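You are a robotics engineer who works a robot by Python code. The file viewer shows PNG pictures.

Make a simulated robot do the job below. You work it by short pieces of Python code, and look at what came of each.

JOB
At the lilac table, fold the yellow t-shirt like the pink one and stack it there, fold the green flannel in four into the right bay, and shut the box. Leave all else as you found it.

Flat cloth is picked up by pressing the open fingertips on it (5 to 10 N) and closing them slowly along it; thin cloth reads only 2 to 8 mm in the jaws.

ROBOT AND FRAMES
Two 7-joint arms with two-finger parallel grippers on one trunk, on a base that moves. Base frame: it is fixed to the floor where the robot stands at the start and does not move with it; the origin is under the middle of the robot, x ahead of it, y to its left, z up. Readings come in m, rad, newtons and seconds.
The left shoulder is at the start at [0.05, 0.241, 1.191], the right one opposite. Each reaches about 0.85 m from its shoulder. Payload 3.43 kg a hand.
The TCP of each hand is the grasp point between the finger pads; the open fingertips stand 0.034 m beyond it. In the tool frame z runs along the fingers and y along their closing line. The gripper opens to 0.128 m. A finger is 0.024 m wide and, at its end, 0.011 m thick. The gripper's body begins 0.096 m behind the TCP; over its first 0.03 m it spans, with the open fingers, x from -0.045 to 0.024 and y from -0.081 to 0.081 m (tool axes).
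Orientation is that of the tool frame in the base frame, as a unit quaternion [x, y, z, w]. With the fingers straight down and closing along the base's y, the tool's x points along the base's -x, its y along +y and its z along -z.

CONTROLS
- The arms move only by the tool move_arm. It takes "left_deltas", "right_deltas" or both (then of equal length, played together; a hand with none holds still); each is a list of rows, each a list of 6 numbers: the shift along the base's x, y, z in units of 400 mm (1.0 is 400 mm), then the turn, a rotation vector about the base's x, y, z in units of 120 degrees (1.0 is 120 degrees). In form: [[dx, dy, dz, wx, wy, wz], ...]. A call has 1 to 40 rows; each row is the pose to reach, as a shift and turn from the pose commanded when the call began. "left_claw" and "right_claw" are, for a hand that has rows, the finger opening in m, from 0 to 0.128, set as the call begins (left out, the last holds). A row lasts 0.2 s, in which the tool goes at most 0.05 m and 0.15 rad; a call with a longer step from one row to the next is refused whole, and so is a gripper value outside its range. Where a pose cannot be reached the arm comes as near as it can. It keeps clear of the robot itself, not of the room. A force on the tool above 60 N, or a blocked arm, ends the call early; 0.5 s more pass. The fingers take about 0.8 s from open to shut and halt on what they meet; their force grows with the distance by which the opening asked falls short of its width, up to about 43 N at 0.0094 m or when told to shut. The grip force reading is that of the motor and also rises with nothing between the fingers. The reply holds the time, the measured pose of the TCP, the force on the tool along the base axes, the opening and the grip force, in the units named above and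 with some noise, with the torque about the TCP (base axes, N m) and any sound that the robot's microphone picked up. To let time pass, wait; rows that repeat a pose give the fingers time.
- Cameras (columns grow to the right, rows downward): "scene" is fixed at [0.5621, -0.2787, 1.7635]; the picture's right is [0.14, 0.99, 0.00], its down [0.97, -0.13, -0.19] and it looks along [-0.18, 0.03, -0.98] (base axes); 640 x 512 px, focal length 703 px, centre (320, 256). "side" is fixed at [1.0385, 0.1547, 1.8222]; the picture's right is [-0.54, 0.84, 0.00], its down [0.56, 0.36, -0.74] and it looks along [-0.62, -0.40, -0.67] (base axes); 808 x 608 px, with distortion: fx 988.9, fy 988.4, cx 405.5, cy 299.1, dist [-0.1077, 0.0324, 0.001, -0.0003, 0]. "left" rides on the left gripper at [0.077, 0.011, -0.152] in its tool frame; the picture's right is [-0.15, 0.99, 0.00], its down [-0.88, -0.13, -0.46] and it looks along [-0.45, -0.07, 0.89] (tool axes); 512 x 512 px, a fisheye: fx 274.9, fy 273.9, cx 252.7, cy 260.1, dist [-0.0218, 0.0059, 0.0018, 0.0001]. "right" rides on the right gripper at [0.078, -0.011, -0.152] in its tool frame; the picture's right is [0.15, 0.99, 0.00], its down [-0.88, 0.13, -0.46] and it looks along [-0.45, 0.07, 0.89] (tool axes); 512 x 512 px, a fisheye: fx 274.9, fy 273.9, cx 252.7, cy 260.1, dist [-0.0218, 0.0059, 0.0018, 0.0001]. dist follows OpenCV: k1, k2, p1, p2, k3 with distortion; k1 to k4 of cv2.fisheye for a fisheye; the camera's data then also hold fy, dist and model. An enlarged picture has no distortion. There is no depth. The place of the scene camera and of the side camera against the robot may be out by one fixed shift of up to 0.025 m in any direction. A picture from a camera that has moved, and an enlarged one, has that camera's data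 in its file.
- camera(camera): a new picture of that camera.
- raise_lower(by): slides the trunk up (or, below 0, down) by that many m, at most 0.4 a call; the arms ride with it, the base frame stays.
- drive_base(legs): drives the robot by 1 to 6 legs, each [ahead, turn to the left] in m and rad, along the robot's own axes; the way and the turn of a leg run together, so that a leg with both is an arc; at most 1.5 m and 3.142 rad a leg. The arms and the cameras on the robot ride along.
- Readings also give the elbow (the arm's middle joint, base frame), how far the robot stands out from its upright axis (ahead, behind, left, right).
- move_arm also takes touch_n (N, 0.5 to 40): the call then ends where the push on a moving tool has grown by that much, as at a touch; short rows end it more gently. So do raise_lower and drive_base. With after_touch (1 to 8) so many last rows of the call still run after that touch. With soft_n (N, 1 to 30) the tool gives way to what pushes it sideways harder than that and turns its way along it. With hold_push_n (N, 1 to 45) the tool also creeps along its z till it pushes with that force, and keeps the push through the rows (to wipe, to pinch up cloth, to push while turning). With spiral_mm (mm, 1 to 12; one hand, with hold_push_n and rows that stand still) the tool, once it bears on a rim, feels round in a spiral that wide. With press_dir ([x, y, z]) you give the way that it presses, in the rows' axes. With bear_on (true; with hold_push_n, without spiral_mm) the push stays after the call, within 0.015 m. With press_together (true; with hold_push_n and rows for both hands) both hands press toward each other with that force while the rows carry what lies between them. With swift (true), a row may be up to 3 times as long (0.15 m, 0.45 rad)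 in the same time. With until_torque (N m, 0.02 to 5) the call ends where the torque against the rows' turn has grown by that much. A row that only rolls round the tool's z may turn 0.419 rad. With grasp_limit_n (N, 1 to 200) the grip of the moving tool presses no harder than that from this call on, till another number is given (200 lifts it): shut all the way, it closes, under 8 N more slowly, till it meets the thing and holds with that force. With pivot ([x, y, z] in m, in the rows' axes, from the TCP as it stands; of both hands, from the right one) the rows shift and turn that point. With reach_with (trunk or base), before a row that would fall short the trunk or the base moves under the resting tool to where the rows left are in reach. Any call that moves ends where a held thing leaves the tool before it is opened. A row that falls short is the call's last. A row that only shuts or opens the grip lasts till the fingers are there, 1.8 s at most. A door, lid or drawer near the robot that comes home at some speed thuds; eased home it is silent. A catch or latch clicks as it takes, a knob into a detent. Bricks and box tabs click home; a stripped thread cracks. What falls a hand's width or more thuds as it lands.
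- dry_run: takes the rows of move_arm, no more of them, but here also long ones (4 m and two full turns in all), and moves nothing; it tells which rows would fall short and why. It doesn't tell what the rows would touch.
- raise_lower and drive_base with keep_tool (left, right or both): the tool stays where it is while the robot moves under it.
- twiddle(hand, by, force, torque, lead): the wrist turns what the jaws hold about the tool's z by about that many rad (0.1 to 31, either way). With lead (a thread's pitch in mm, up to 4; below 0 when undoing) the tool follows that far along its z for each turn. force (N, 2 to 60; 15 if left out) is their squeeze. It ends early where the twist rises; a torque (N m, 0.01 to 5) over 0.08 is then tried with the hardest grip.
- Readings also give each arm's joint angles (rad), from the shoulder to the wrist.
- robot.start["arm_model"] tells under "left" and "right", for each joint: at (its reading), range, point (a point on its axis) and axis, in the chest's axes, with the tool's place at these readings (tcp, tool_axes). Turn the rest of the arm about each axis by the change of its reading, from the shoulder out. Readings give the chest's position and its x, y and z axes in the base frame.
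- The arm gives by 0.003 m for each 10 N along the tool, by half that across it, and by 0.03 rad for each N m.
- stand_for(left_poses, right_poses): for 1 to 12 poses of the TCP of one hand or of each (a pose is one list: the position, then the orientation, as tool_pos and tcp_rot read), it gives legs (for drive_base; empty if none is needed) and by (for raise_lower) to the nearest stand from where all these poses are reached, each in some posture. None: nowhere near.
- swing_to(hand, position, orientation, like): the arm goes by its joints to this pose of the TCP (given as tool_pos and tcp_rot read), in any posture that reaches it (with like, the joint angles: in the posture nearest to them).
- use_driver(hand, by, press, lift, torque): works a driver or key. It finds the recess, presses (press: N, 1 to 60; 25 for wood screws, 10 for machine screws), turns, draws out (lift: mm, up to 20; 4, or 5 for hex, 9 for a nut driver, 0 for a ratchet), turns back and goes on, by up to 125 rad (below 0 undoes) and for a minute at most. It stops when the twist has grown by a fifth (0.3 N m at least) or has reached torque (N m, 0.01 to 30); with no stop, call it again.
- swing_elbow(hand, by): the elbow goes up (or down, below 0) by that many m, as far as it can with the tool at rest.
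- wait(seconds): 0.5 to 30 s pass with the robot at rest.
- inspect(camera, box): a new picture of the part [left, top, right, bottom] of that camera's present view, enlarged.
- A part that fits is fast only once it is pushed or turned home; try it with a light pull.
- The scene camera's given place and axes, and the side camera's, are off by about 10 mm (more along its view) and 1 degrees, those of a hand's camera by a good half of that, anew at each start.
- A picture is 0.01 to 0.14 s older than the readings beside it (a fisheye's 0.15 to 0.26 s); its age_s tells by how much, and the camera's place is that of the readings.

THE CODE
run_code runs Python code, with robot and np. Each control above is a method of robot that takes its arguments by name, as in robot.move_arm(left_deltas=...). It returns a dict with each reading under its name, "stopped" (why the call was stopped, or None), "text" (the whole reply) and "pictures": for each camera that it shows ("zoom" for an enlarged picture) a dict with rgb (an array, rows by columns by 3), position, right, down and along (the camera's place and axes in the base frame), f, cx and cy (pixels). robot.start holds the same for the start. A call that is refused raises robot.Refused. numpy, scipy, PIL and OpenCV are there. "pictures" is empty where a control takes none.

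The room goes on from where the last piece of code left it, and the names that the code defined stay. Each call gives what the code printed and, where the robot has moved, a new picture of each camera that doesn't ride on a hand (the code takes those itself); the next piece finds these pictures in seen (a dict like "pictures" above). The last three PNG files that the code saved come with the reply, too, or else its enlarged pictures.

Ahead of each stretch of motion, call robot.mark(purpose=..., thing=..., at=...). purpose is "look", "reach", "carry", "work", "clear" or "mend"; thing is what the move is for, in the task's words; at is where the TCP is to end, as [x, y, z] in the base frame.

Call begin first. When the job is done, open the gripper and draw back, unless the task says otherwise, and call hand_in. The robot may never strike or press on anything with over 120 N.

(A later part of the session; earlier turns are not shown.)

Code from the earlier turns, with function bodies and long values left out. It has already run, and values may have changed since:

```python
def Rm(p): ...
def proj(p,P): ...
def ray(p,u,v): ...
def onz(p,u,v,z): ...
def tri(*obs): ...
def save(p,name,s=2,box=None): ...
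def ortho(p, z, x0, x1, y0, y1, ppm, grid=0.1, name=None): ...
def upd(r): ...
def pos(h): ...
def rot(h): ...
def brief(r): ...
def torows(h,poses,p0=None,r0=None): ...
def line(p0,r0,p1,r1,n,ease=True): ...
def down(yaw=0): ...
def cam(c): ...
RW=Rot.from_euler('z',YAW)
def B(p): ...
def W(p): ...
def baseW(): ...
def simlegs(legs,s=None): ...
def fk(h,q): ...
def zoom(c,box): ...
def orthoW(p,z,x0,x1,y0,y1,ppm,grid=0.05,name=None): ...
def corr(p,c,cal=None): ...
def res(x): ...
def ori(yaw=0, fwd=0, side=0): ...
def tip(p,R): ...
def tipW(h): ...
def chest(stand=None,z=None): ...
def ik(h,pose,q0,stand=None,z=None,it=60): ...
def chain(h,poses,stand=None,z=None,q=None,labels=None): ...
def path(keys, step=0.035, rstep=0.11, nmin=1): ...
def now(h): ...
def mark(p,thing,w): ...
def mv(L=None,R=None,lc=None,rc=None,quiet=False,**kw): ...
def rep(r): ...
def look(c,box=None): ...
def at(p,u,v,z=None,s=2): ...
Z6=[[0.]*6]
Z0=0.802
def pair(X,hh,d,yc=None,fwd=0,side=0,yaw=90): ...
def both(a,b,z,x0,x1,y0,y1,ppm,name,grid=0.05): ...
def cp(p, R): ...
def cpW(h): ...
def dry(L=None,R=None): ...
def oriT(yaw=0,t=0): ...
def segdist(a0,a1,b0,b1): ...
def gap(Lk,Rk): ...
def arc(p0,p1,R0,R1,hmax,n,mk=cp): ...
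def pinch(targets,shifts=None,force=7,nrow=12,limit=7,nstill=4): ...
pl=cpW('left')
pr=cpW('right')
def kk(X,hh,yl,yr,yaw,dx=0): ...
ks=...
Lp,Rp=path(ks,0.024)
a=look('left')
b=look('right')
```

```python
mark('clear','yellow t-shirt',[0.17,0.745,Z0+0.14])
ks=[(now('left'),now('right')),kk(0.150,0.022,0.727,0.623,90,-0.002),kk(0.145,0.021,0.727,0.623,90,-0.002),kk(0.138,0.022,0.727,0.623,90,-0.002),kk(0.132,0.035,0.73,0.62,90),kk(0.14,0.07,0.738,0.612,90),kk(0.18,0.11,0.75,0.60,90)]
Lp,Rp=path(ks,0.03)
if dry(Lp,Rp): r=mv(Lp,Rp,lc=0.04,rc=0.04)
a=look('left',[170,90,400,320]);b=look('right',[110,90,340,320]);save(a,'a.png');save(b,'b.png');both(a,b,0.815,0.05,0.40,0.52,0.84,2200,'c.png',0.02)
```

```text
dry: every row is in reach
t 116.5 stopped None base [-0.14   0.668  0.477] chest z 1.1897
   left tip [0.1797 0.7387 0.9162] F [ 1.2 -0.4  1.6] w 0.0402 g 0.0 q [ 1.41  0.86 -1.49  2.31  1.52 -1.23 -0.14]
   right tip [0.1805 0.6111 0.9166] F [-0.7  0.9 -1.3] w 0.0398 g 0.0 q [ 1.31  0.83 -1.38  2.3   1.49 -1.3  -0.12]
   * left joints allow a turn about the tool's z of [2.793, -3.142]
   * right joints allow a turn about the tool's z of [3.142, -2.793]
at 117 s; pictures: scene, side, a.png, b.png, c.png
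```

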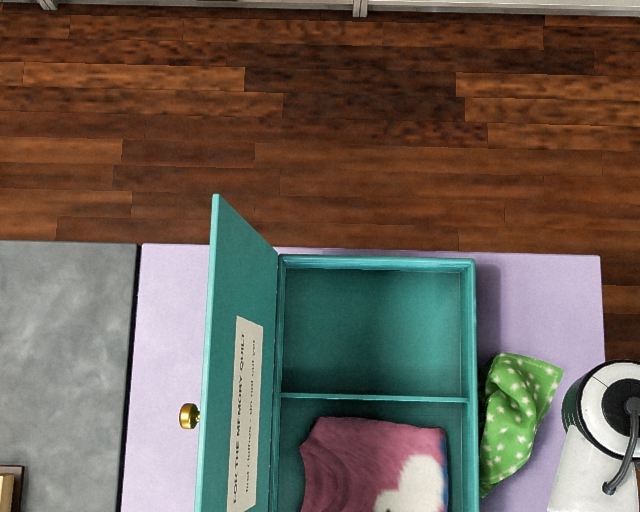

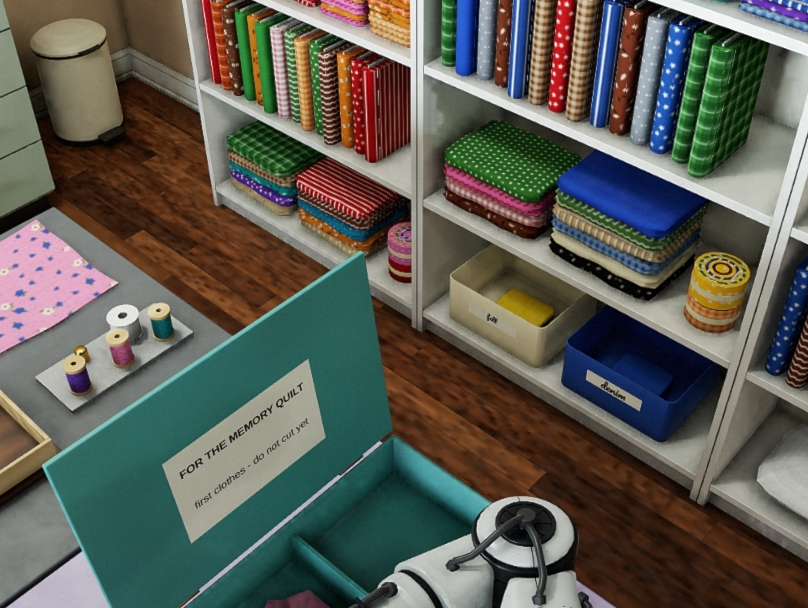

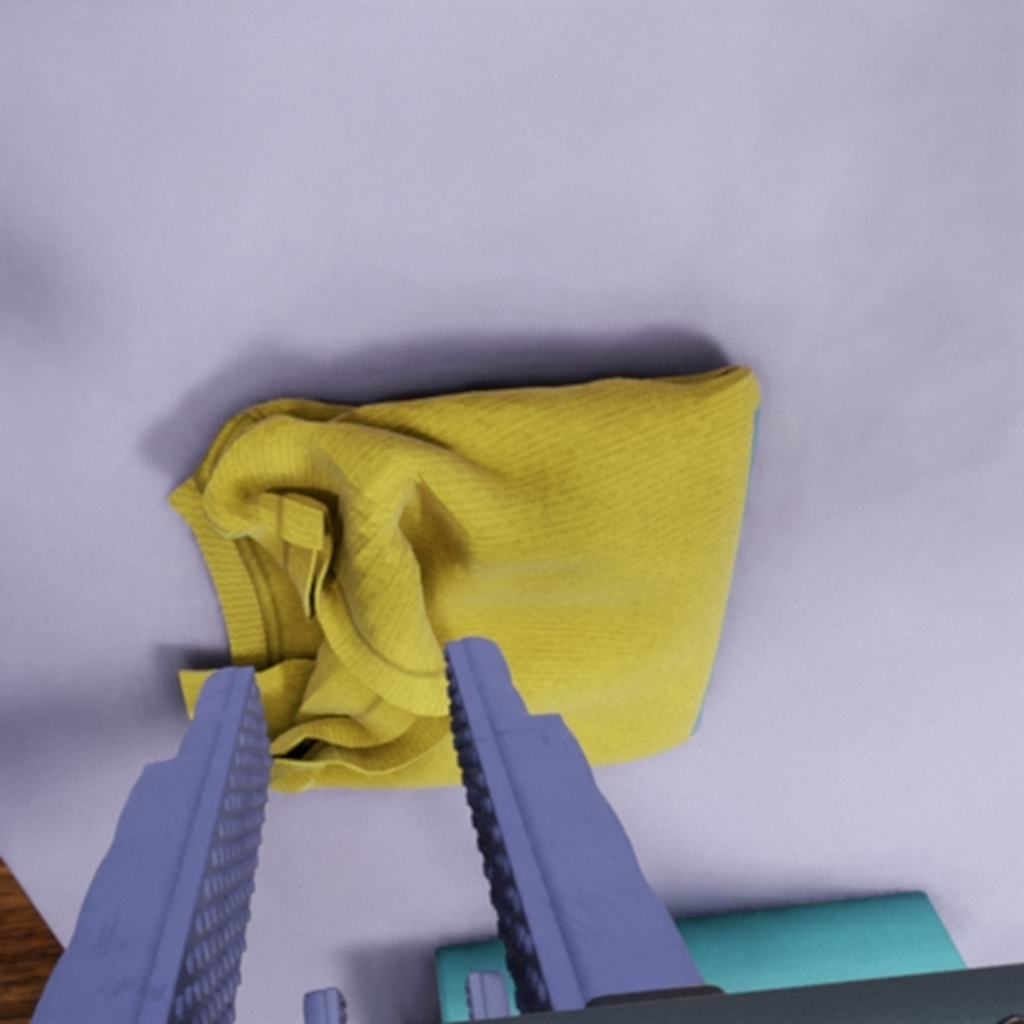

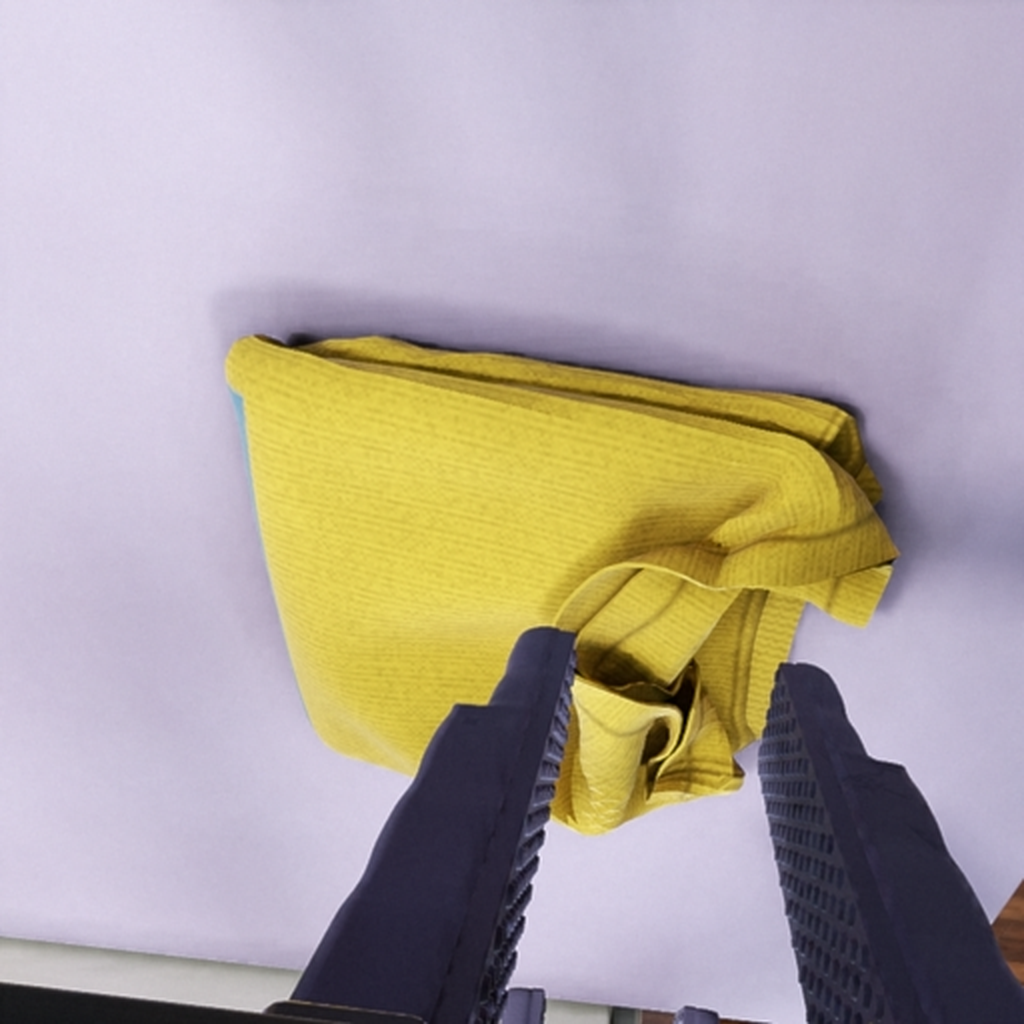

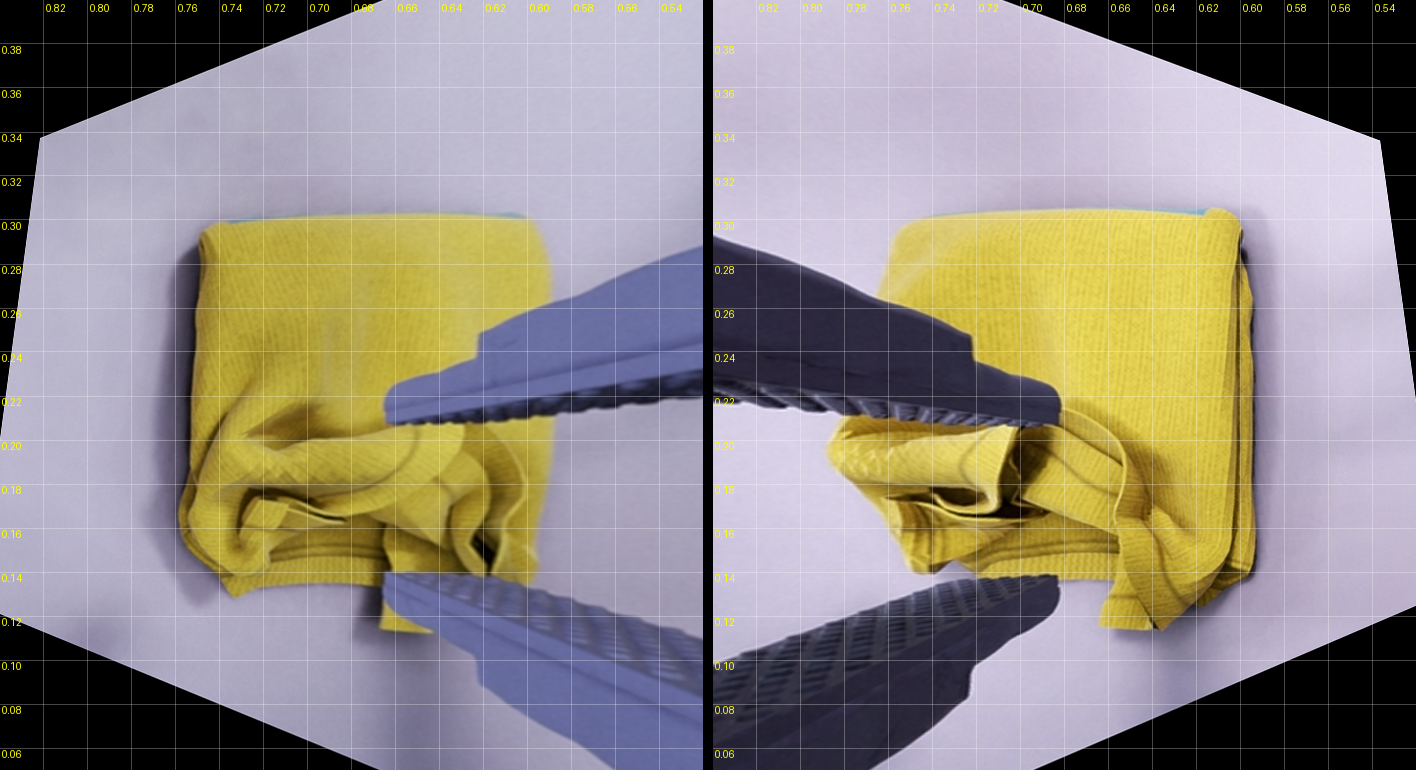

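```python
def T(*obs):
    X,e=tri(*[(p,u/2,v/2) for p,u,v in obs]);return np.round(W(X),4),e
print('knee',T((a,418,478),(b,595,833)))
print('rim far',T((a,448,715),(b,575,678)))
print('rim near',T((a,352,660),(b,682,712)))
print('right corner',T((a,180,671),(b,866,626)))
print('flap tip',T((a,310,617),(b,695,660)))
a2=look('left',[215,180,295,280]);b2=look('right',[215,200,315,300]);save(a2,'a.png');save(b2,'b.png')
```

```text
knee (array([0.1962, 0.7479, 0.8459]), [0.0043, 0.0043])
rim far (array([0.2037, 0.6677, 0.8534]), [0.0002, 0.0002])
rim near (array([0.173 , 0.6857, 0.8425]), [0.0032, 0.0032])
right corner (array([0.1143, 0.6652, 0.8133]), [0.0001, 0.0001])
flap tip (array([0.165 , 0.6852, 0.8179]), [0.0015, 0.0015])
at 117 s; pictures: a.png, b.png
```

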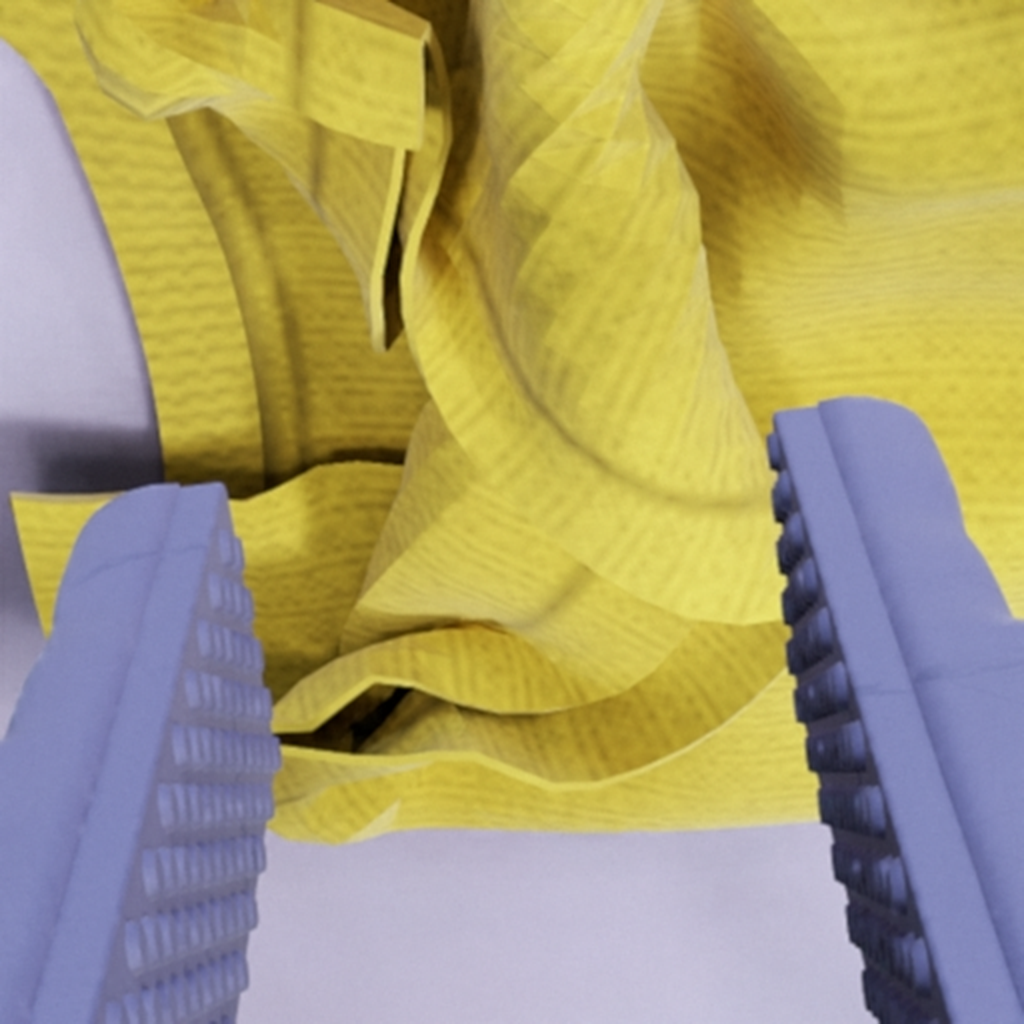

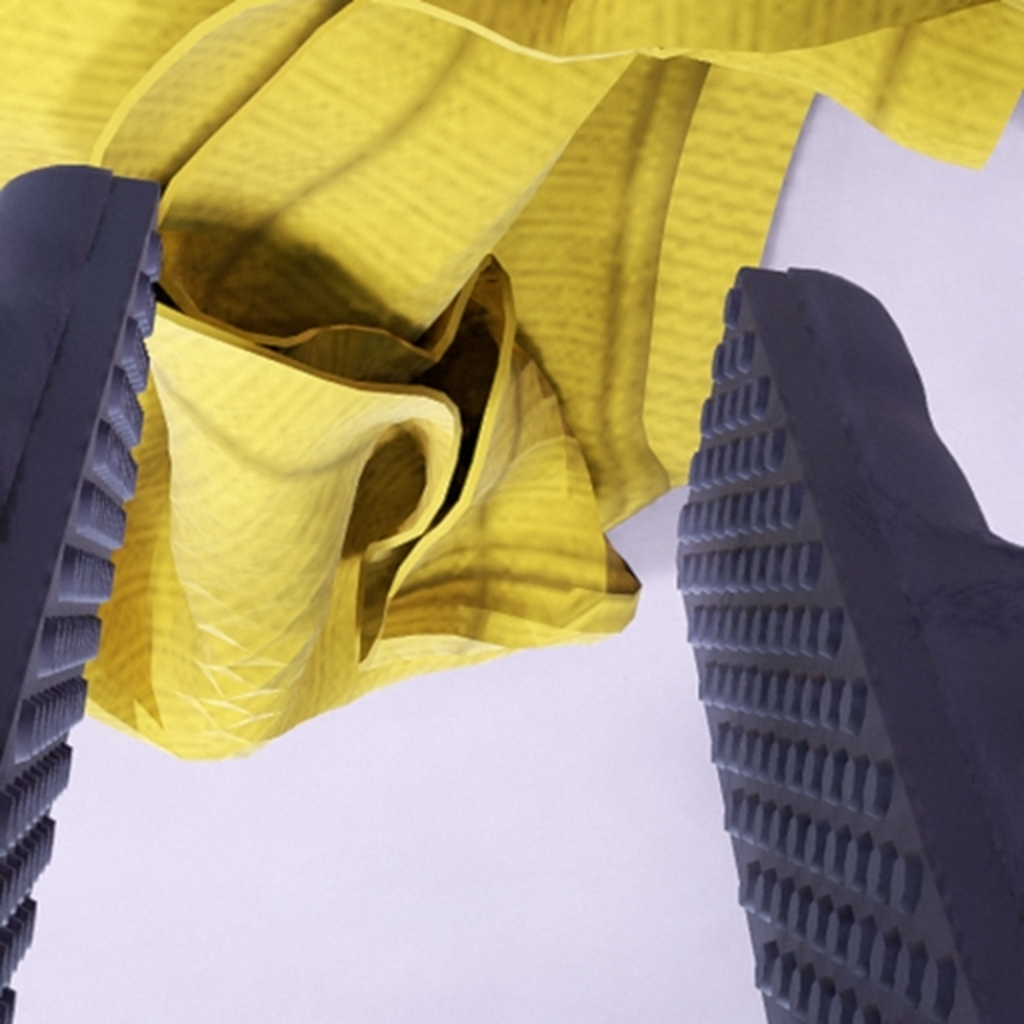

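```python
mark('mend','kinked hem corner of the yellow t-shirt',[0.192,0.695,0.87])
g=tip([0.192,0.681,0.838],oriT(-90,22))
Lp=path([(now('left'),),(tip([0.191,0.688,0.885],oriT(-90,22)),),(tip([0.192,0.682,0.855],oriT(-90,22)),),(g,)],0.025)[0]
Rp=line(*now('right'),*tip([0.20,0.575,0.925],oriT(90,22)),len(Lp))
if dry(Lp,Rp): r=mv(Lp,Rp,lc=0.048)
r=upd(robot.move_arm(left_deltas=Z6*2,left_claw=0,grasp_limit_n=15));rep(r)
a=look('left',[150,130,350,330]);b=look('right',[150,130,350,330]);save(a,'a.png');save(b,'b.png')
```

```text
dry: every row is in reach
t 118.7 stopped None base [-0.14   0.668  0.477] chest z 1.189
   left tip [0.1918 0.6809 0.8382] F [0.9 0.6 1.7] w 0.048 g 0.1 q [ 1.28  0.63 -1.63  2.13  1.28 -1.12 -0.06]
   right tip [0.1992 0.5748 0.9243] F [-1.   0.7 -1.1] w 0.0398 g 0.1 q [ 1.31  0.94 -1.34  2.27  1.57 -1.31 -0.27]
   * left joints allow a turn about the tool's z of [2.967, -3.491]
   * right joints allow a turn about the tool's z of [3.142, -2.618]
t 122.3 stopped None base [-0.14   0.668  0.477] chest z 1.189
   left tip [0.1918 0.6805 0.8384] F [0.4 2.3 2.1] w 0.0043 g 16.2 q [ 1.29  0.62 -1.63  2.13  1.28 -1.13 -0.06]
   right tip [0.1991 0.5749 0.9243] F [-1.2  0.6 -1.1] w 0.0398 g 0.0 q [ 1.31  0.94 -1.34  2.27  1.57 -1.31 -0.27]
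   * left_mean force [1.83, -0.76, 1.9]
   * right_mean force [0.79, 0.94, -1.14]
   * left joints allow a turn about the tool's z of [2.967, -3.491]
at 122 s; pictures: scene, side, a.png, b.png
```

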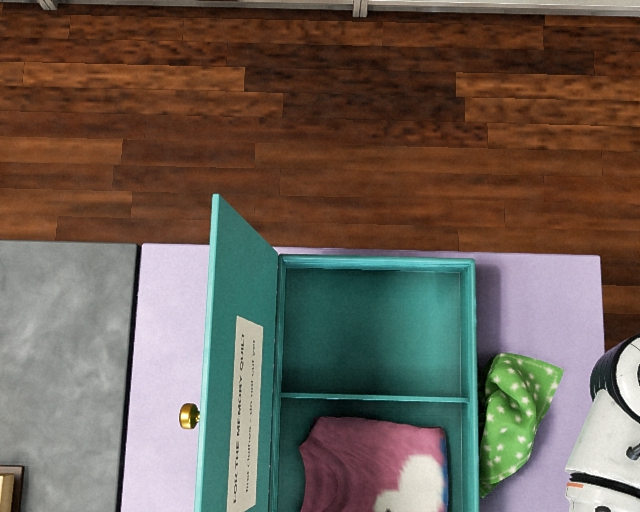

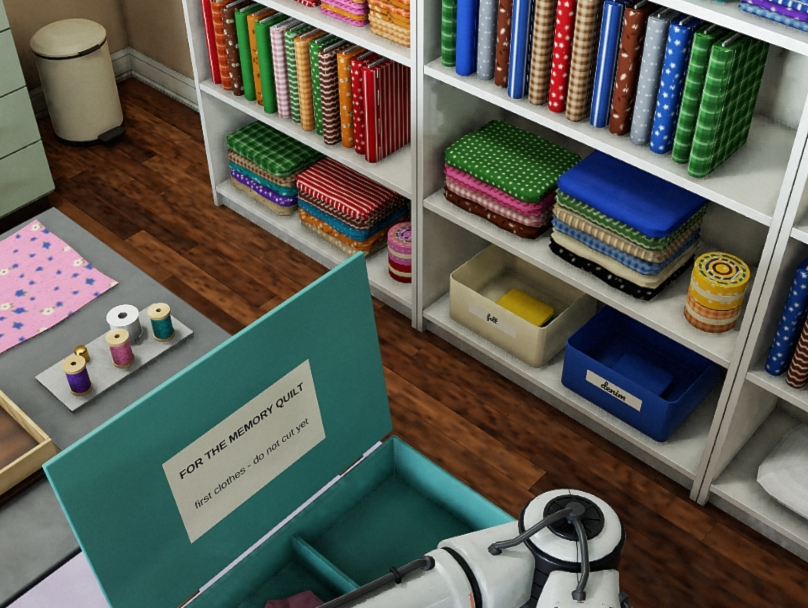

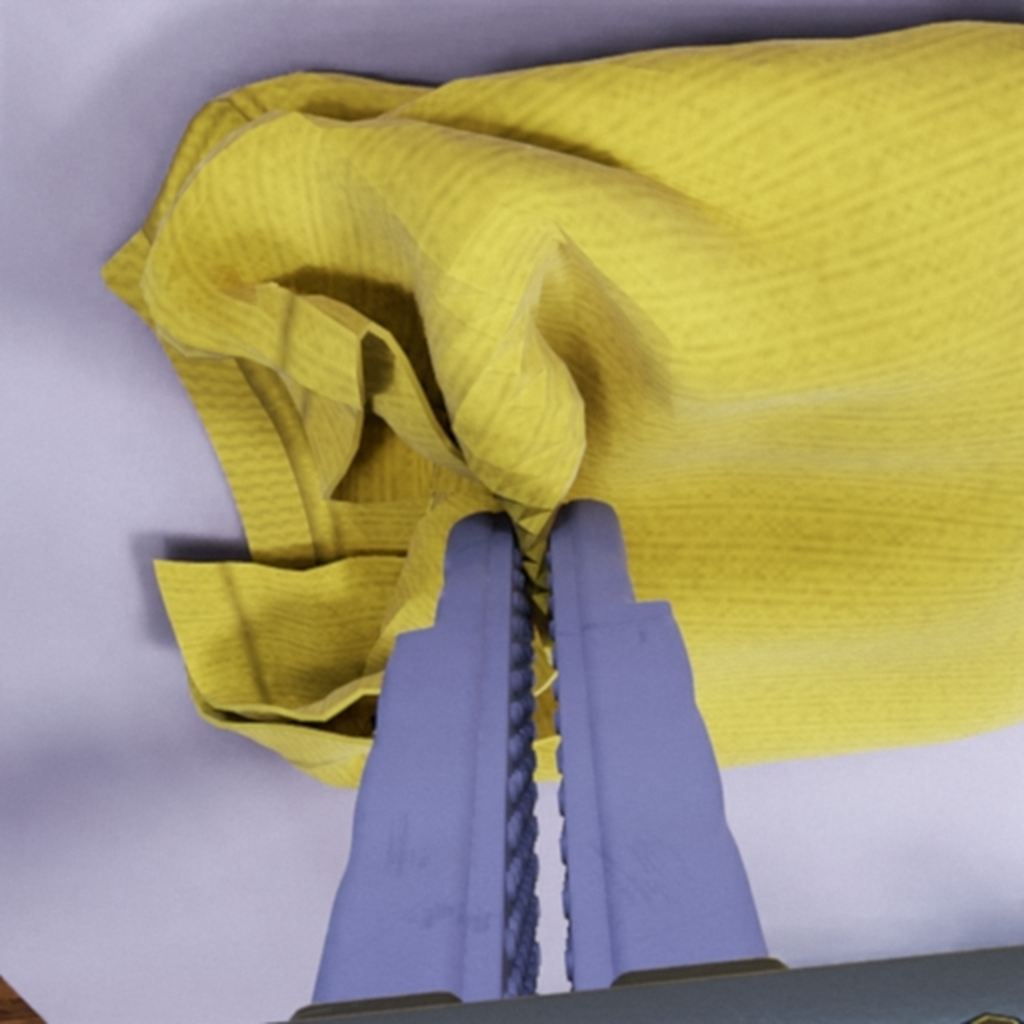

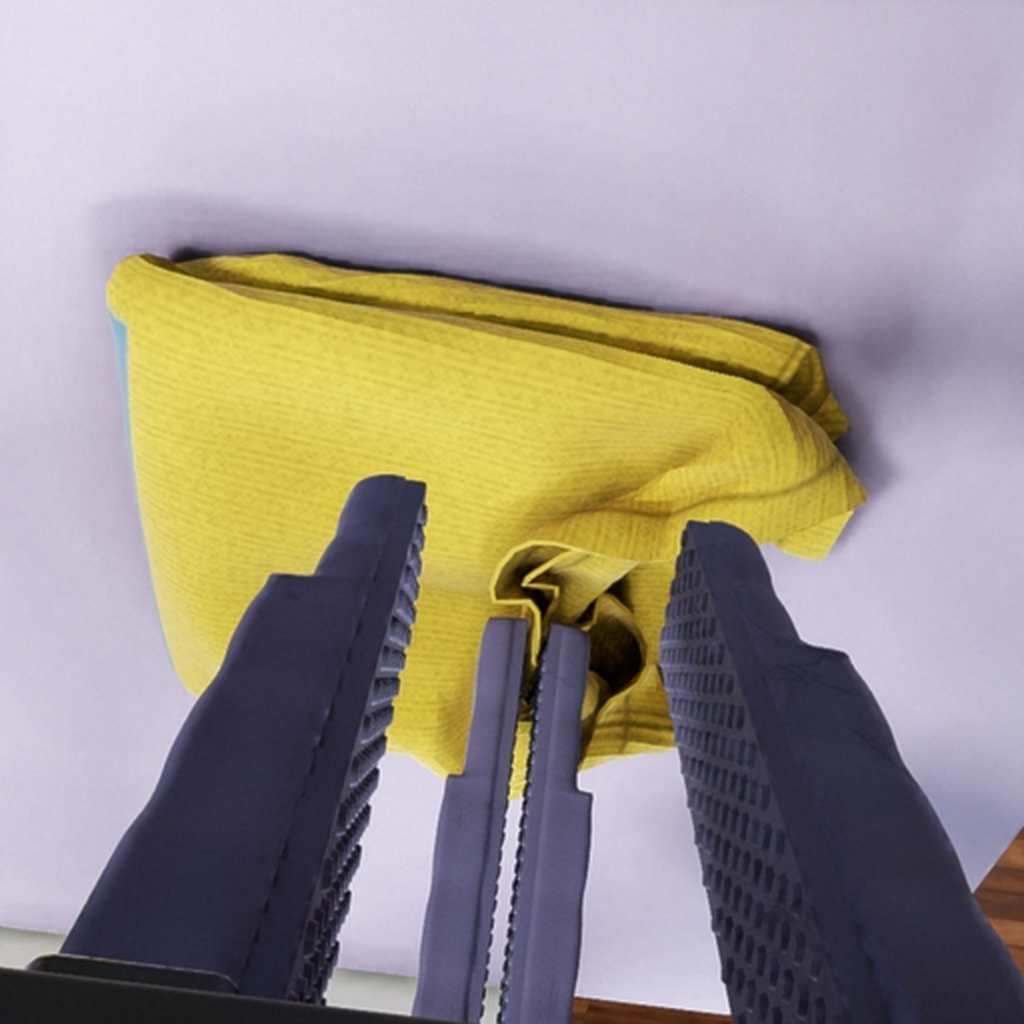

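```python
mark('mend','kinked hem corner of the yellow t-shirt',[0.135,0.73,0.88])
Lp=path([(now('left'),),(tip([0.183,0.688,0.862],ori(-98,0,-21)),),(tip([0.16,0.705,0.868],ori(-115,0,-20)),),(tip([0.138,0.718,0.855],ori(-132,0,-19)),),(tip([0.128,0.722,0.842],ori(-140,0,-18)),)],0.015,0.12)[0]
if dry(Lp): r=mv(Lp)
a=look('left',[110,90,400,380]);b=look('right',[150,150,380,380]);save(a,'a.png');save(b,'b.png');both(a,b,0.82,0.05,0.40,0.52,0.84,2200,'c.png',0.02)
```

```text
dry: every row is in reach
t 124.7 stopped None base [-0.14   0.668  0.477] chest z 1.189
   left tip [0.1278 0.722  0.842 ] F [-0.5  0.9  1.6] w 0.0043 g 15.9 q [ 1.35  0.73 -1.73  2.39  1.19 -1.17 -0.76]
   right tip [0.1991 0.5749 0.9243] F [-0.9  0.4 -1.1] w 0.0398 g 0.1 q [ 1.31  0.94 -1.34  2.27  1.57 -1.31 -0.27]
   * left joints allow a turn about the tool's z of [2.793, -4.189]
at 126 s; pictures: scene, side, a.png, b.png, c.png
```

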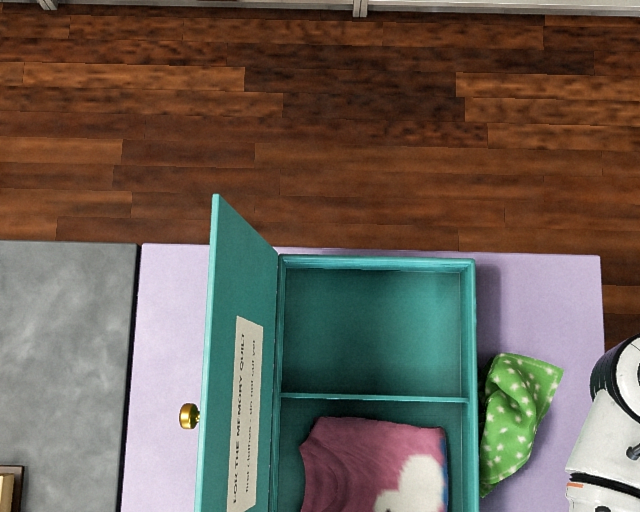

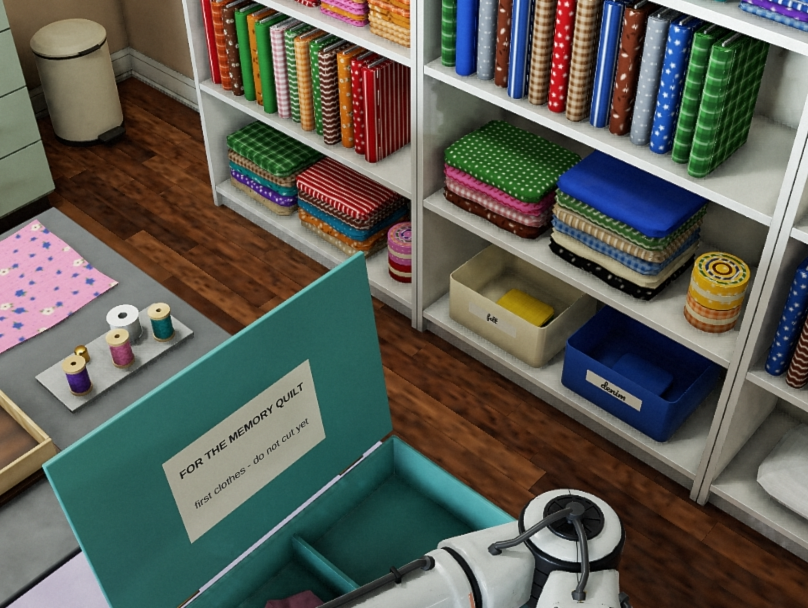

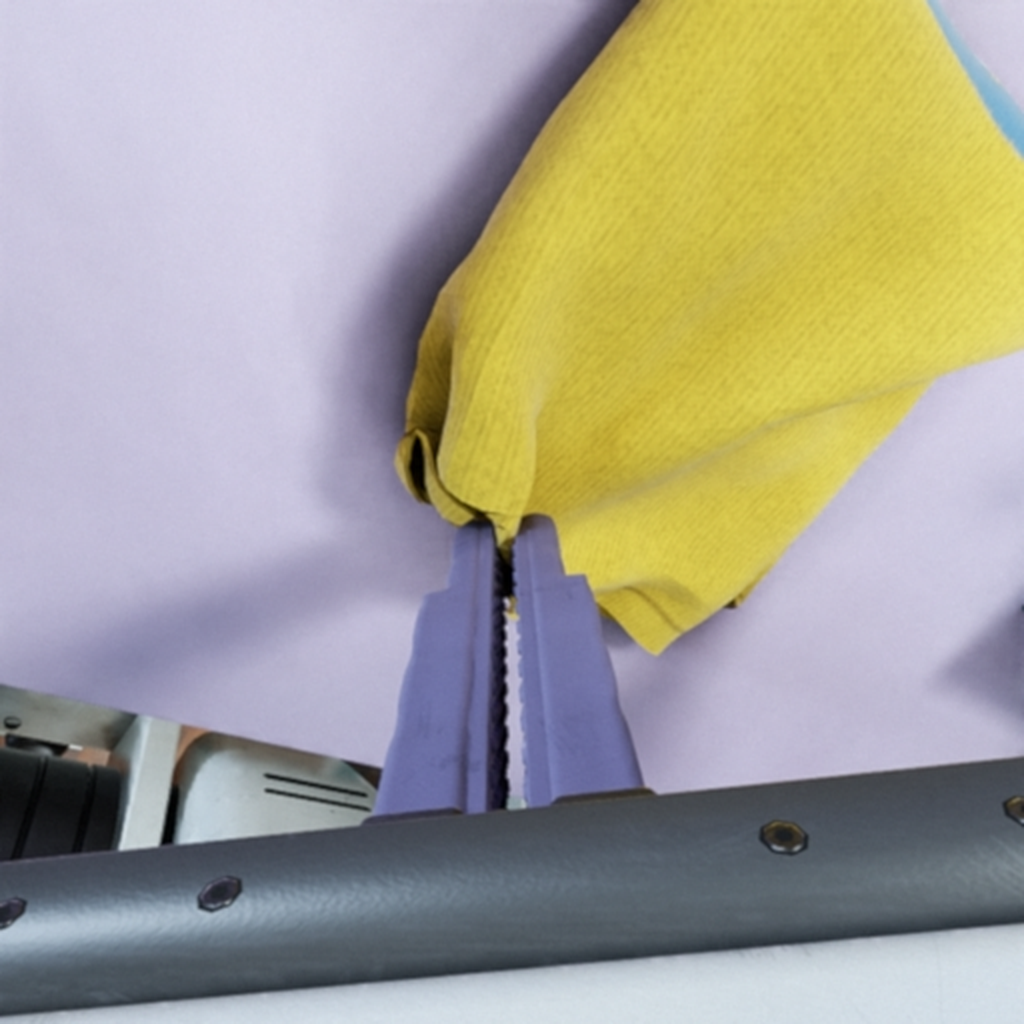

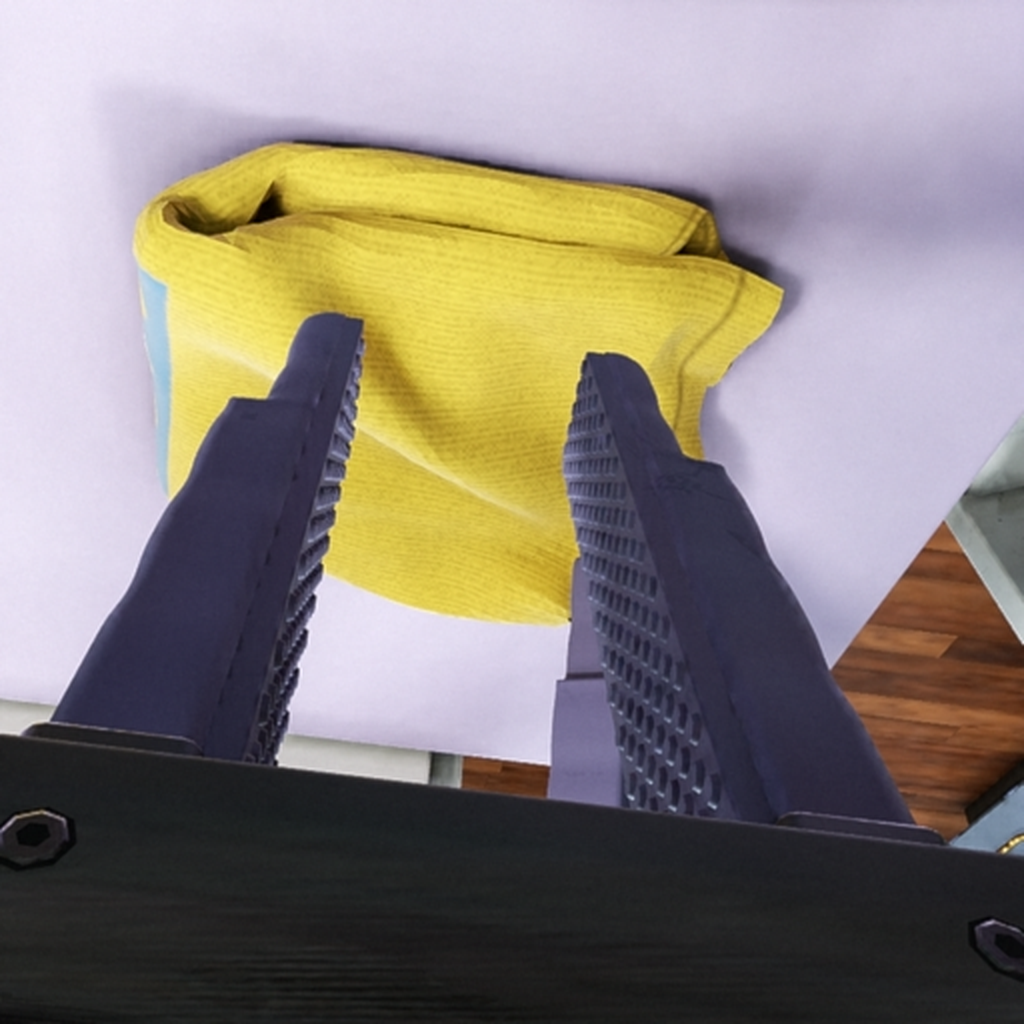

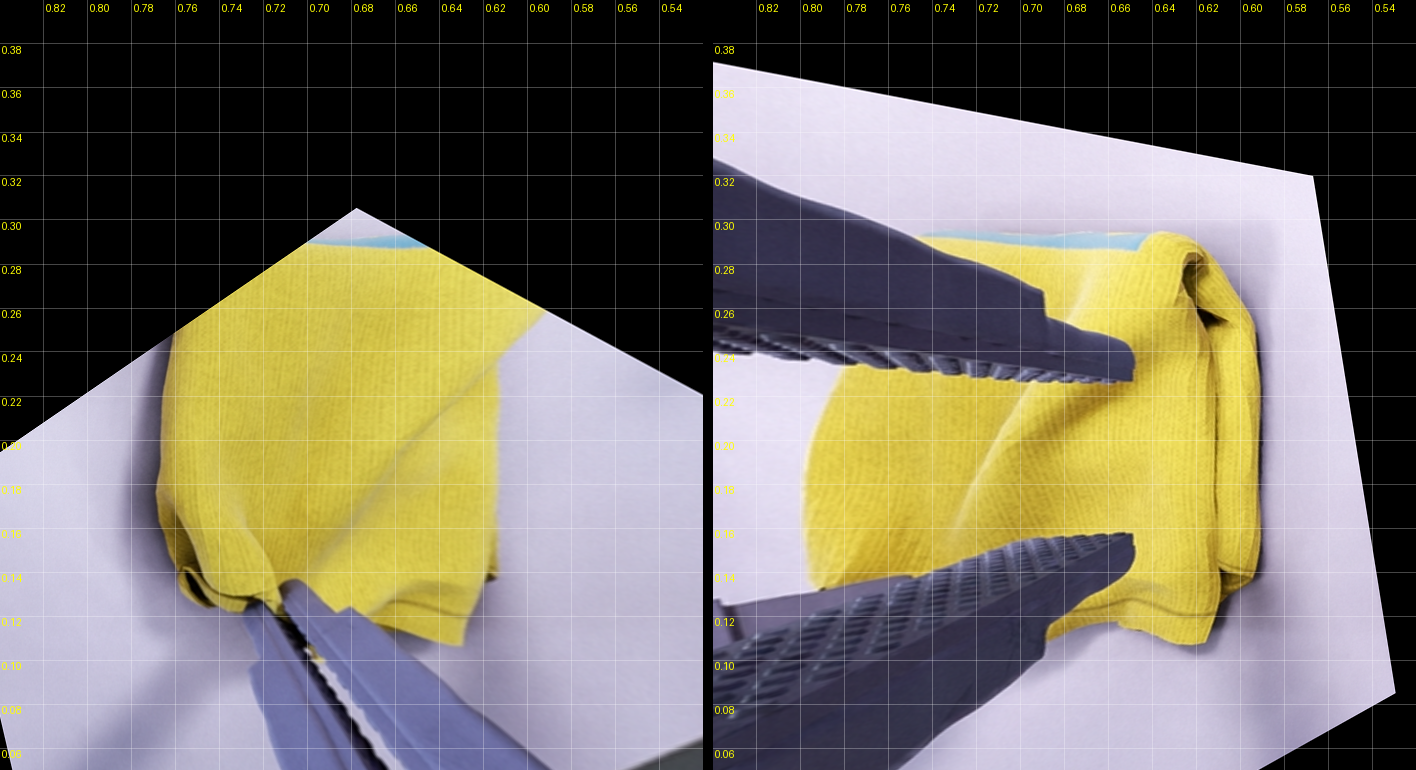

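```python
Lp=path([(now('left'),),(tip([0.131,0.716,0.832],ori(-142,0,-18)),),(tip([0.133,0.713,0.826],ori(-143,0,-18)),)],0.015,0.12)[0]
r=mv(Lp,quiet=True)
mark('reach','folded end of the yellow t-shirt',[0.275,0.735,0.92])
o=rot('left')
Lp,Rp=path([(now('left'),now('right')),(tip([0.132,0.713,0.827],o),now('right')),(tip([0.131,0.713,0.831],o),now('right')),(tip([0.13,0.716,0.85],o),tip([0.21,0.578,0.922],oriT(90,22))),(tip([0.16,0.73,0.895],ori(-122,0,-19)),tip([0.24,0.59,0.91],oriT(90,21))),(tip([0.275,0.73,0.89],oriT(-90,20)),tip([0.275,0.62,0.89],oriT(90,20)))],0.035,0.13)
if dry(Lp,Rp): r=mv(Lp,Rp,lc=0.045,rc=0.045)
a=look('left',[80,110,330,360]);b=look('right',[180,110,430,360]);save(a,'a.png');save(b,'b.png');both(a,b,0.815,0.05,0.40,0.52,0.84,2200,'c.png',0.02)
```

```text
dry: every row is in reach
t 132.4 stopped None base [-0.14   0.668  0.477] chest z 1.1901
   left tip [0.2755 0.7299 0.8904] F [0.6 0.4 1.8] w 0.0452 g 0.2 q [ 1.44  0.69 -1.56  1.91  1.58 -1.21 -0.38]
   right tip [0.2752 0.6201 0.8898] F [-0.5 -1.  -0.3] w 0.0445 g 0.0 q [ 1.32  0.67 -1.42  1.91  1.5  -1.31 -0.35]
   * left joints allow a turn about the tool's z of [2.618, -3.316]
   * right joints allow a turn about the tool's z of [3.316, -2.618]
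at 132 s; pictures: scene, side, a.png, b.png, c.png
```

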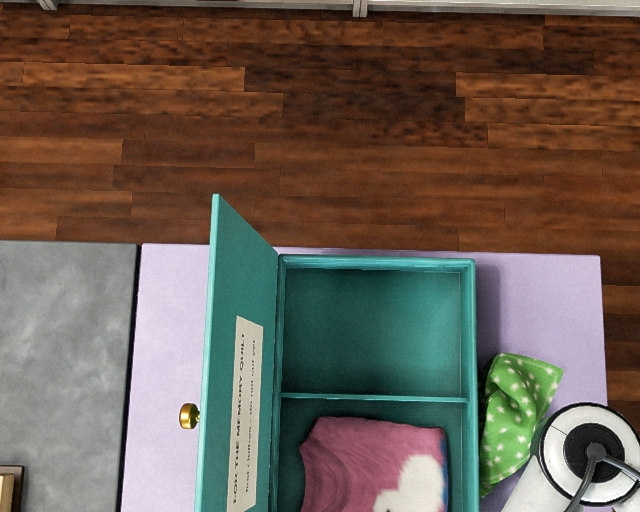

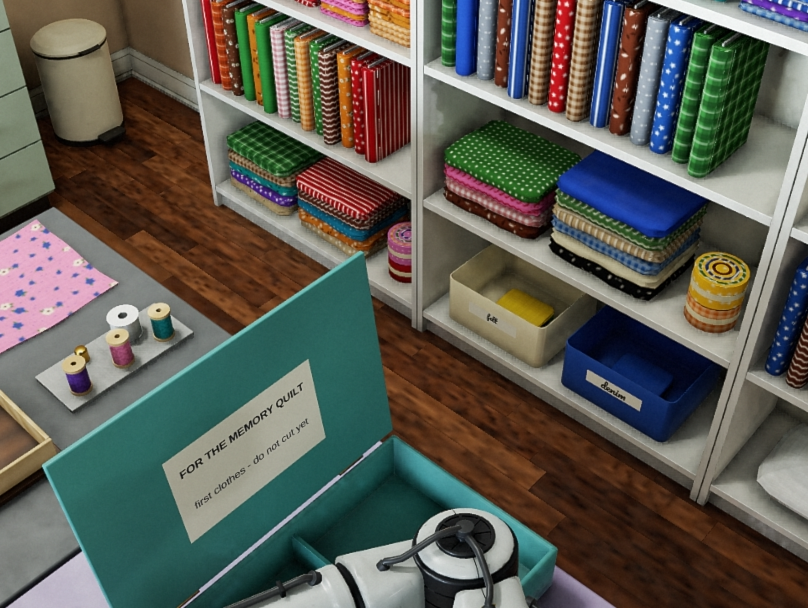

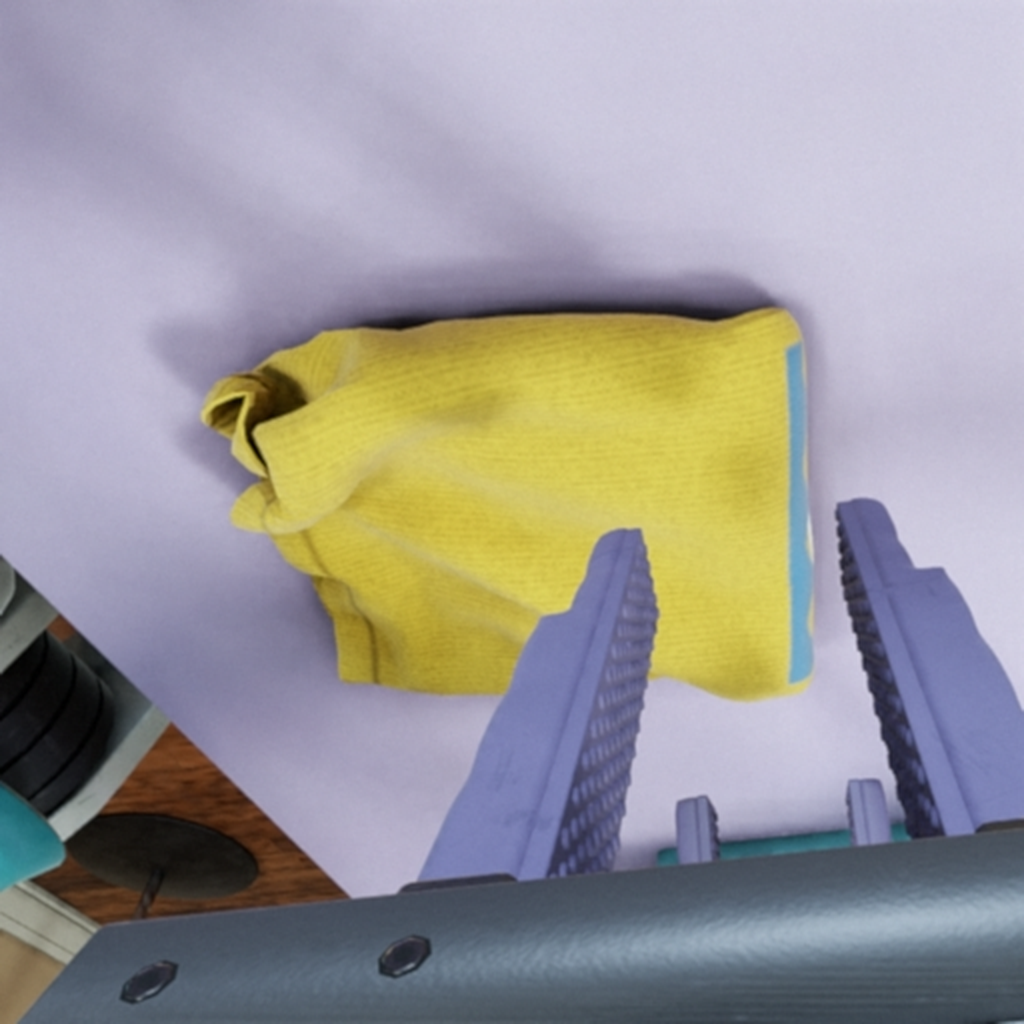

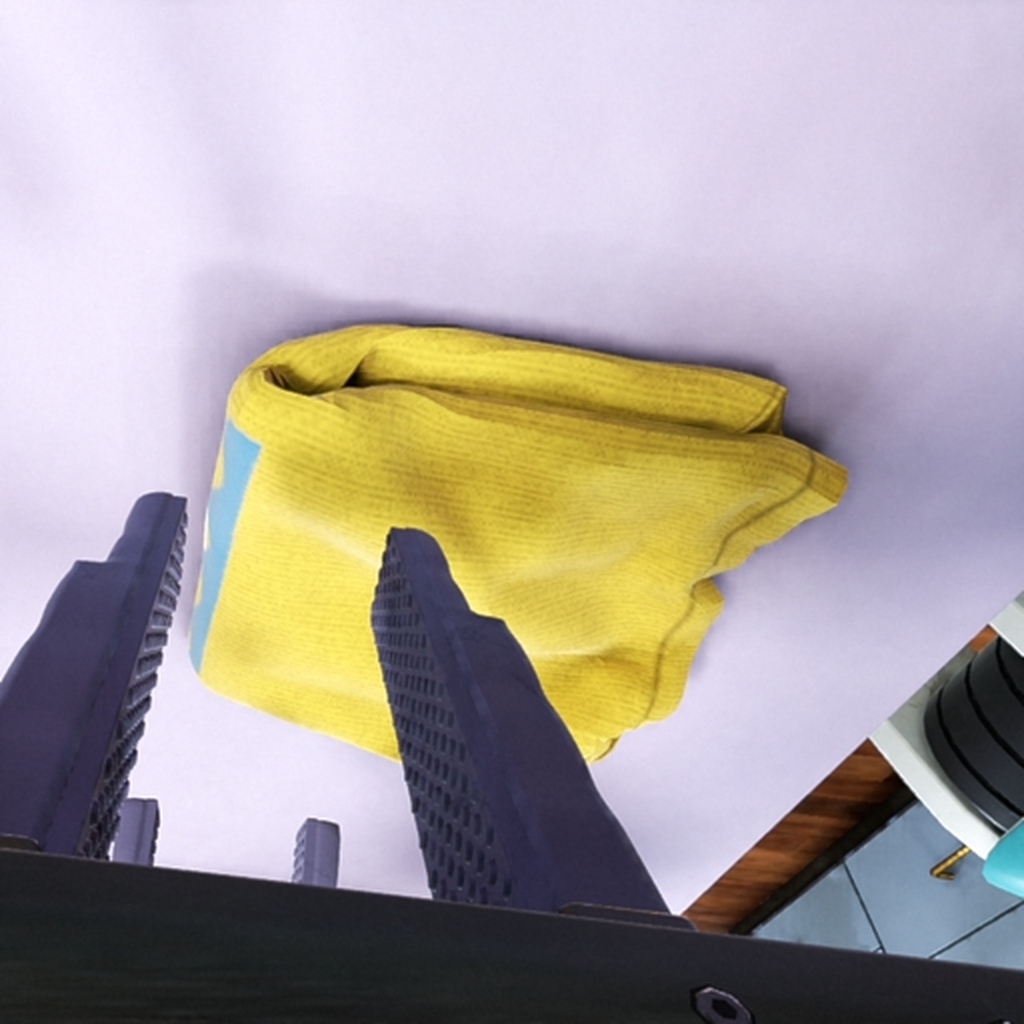

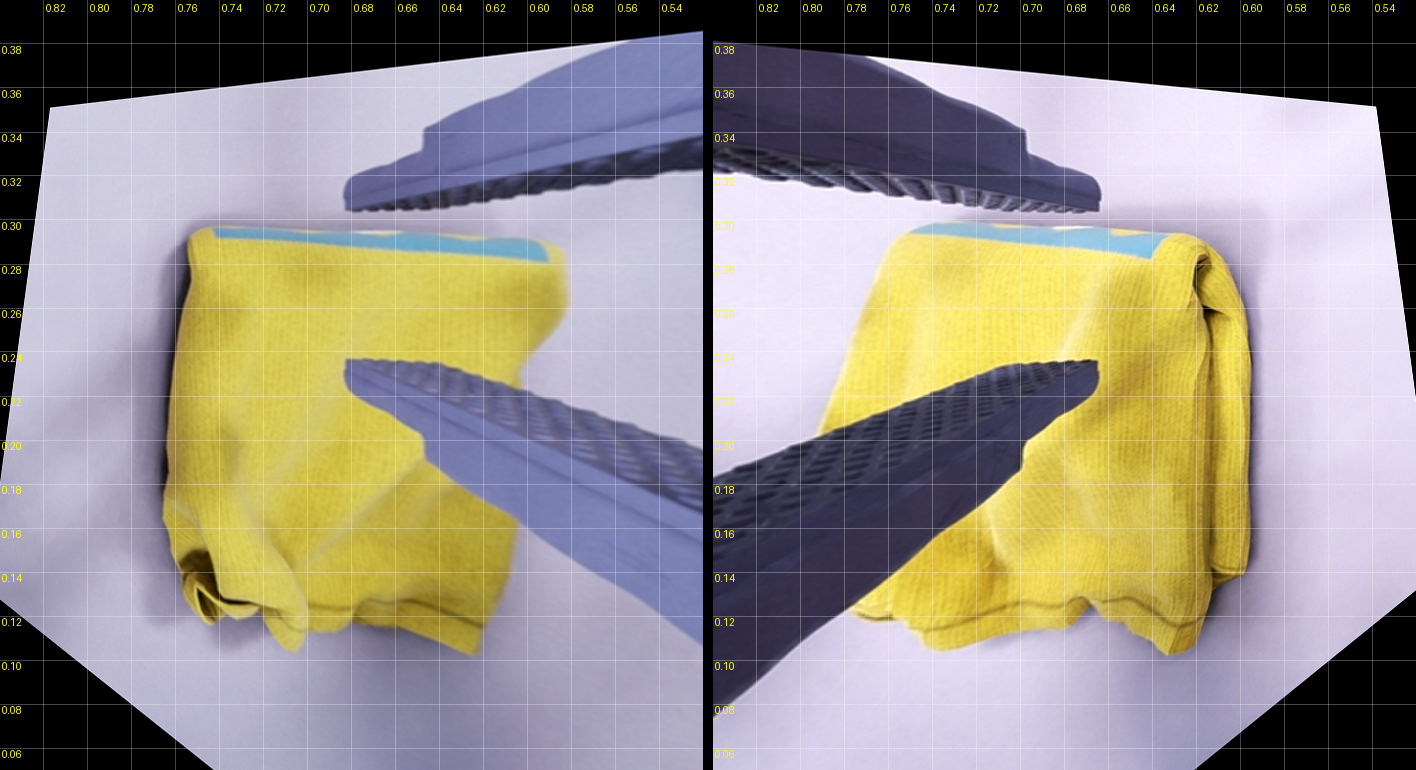

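```python
mark('reach','folded end of the yellow t-shirt',[0.283,0.735,0.85])
gl=cp([0.283,0.737,0.816],oriT(-94,16));gr=cp([0.276,0.630,0.816],oriT(86,16))
r=mv(line(*now('left'),*gl,5),line(*now('right'),*gr,5),lc=0.046,rc=0.046)
r=upd(robot.move_arm(left_deltas=Z6*2,right_deltas=Z6*2,left_claw=0,right_claw=0,grasp_limit_n=7));rep(r)
a=look('left',[130,130,350,350]);b=look('right',[160,130,380,350]);save(a,'a.png');save(b,'b.png')
```

```text
t 133.9 stopped None base [-0.14   0.668  0.477] chest z 1.1901
   left tip [0.2818 0.725  0.8198] F [1.1 1.1 2.5] w 0.0452 g 0.1 q [ 1.34  0.6  -1.64  1.79  1.46 -1.17 -0.46]
   right tip [0.2766 0.6414 0.82  ] F [-0.7  0.5  0.2] w 0.0445 g 0.1 q [ 1.23  0.55 -1.51  1.83  1.32 -1.25 -0.24]
   * left joints allow a turn about the tool's z of [2.443, -3.491]
   * right joints allow a turn about the tool's z of [3.316, -2.793]
t 137.8 stopped None base [-0.14   0.668  0.477] chest z 1.1901
   left tip [0.2824 0.7255 0.8196] F [ 0.2 -0.4  3. ] w 0.0066 g 19.3 q [ 1.34  0.6  -1.64  1.79  1.46 -1.17 -0.46]
   right tip [0.277  0.6414 0.8201] F [-1.1  0.1  0.3] w 0.0086 g 5.5 q [ 1.22  0.55 -1.51  1.83  1.32 -1.25 -0.24]
   * left_mean force [0.48, -0.98, 2.52]
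   * right_mean force [0.68, 0.88, 0.08]
   * left joints allow a turn about the tool's z of [2.443, -3.491]
   * right joints allow a turn about the tool's z of [3.316, -2.793]
at 138 s; pictures: scene, side, a.png, b.png
```

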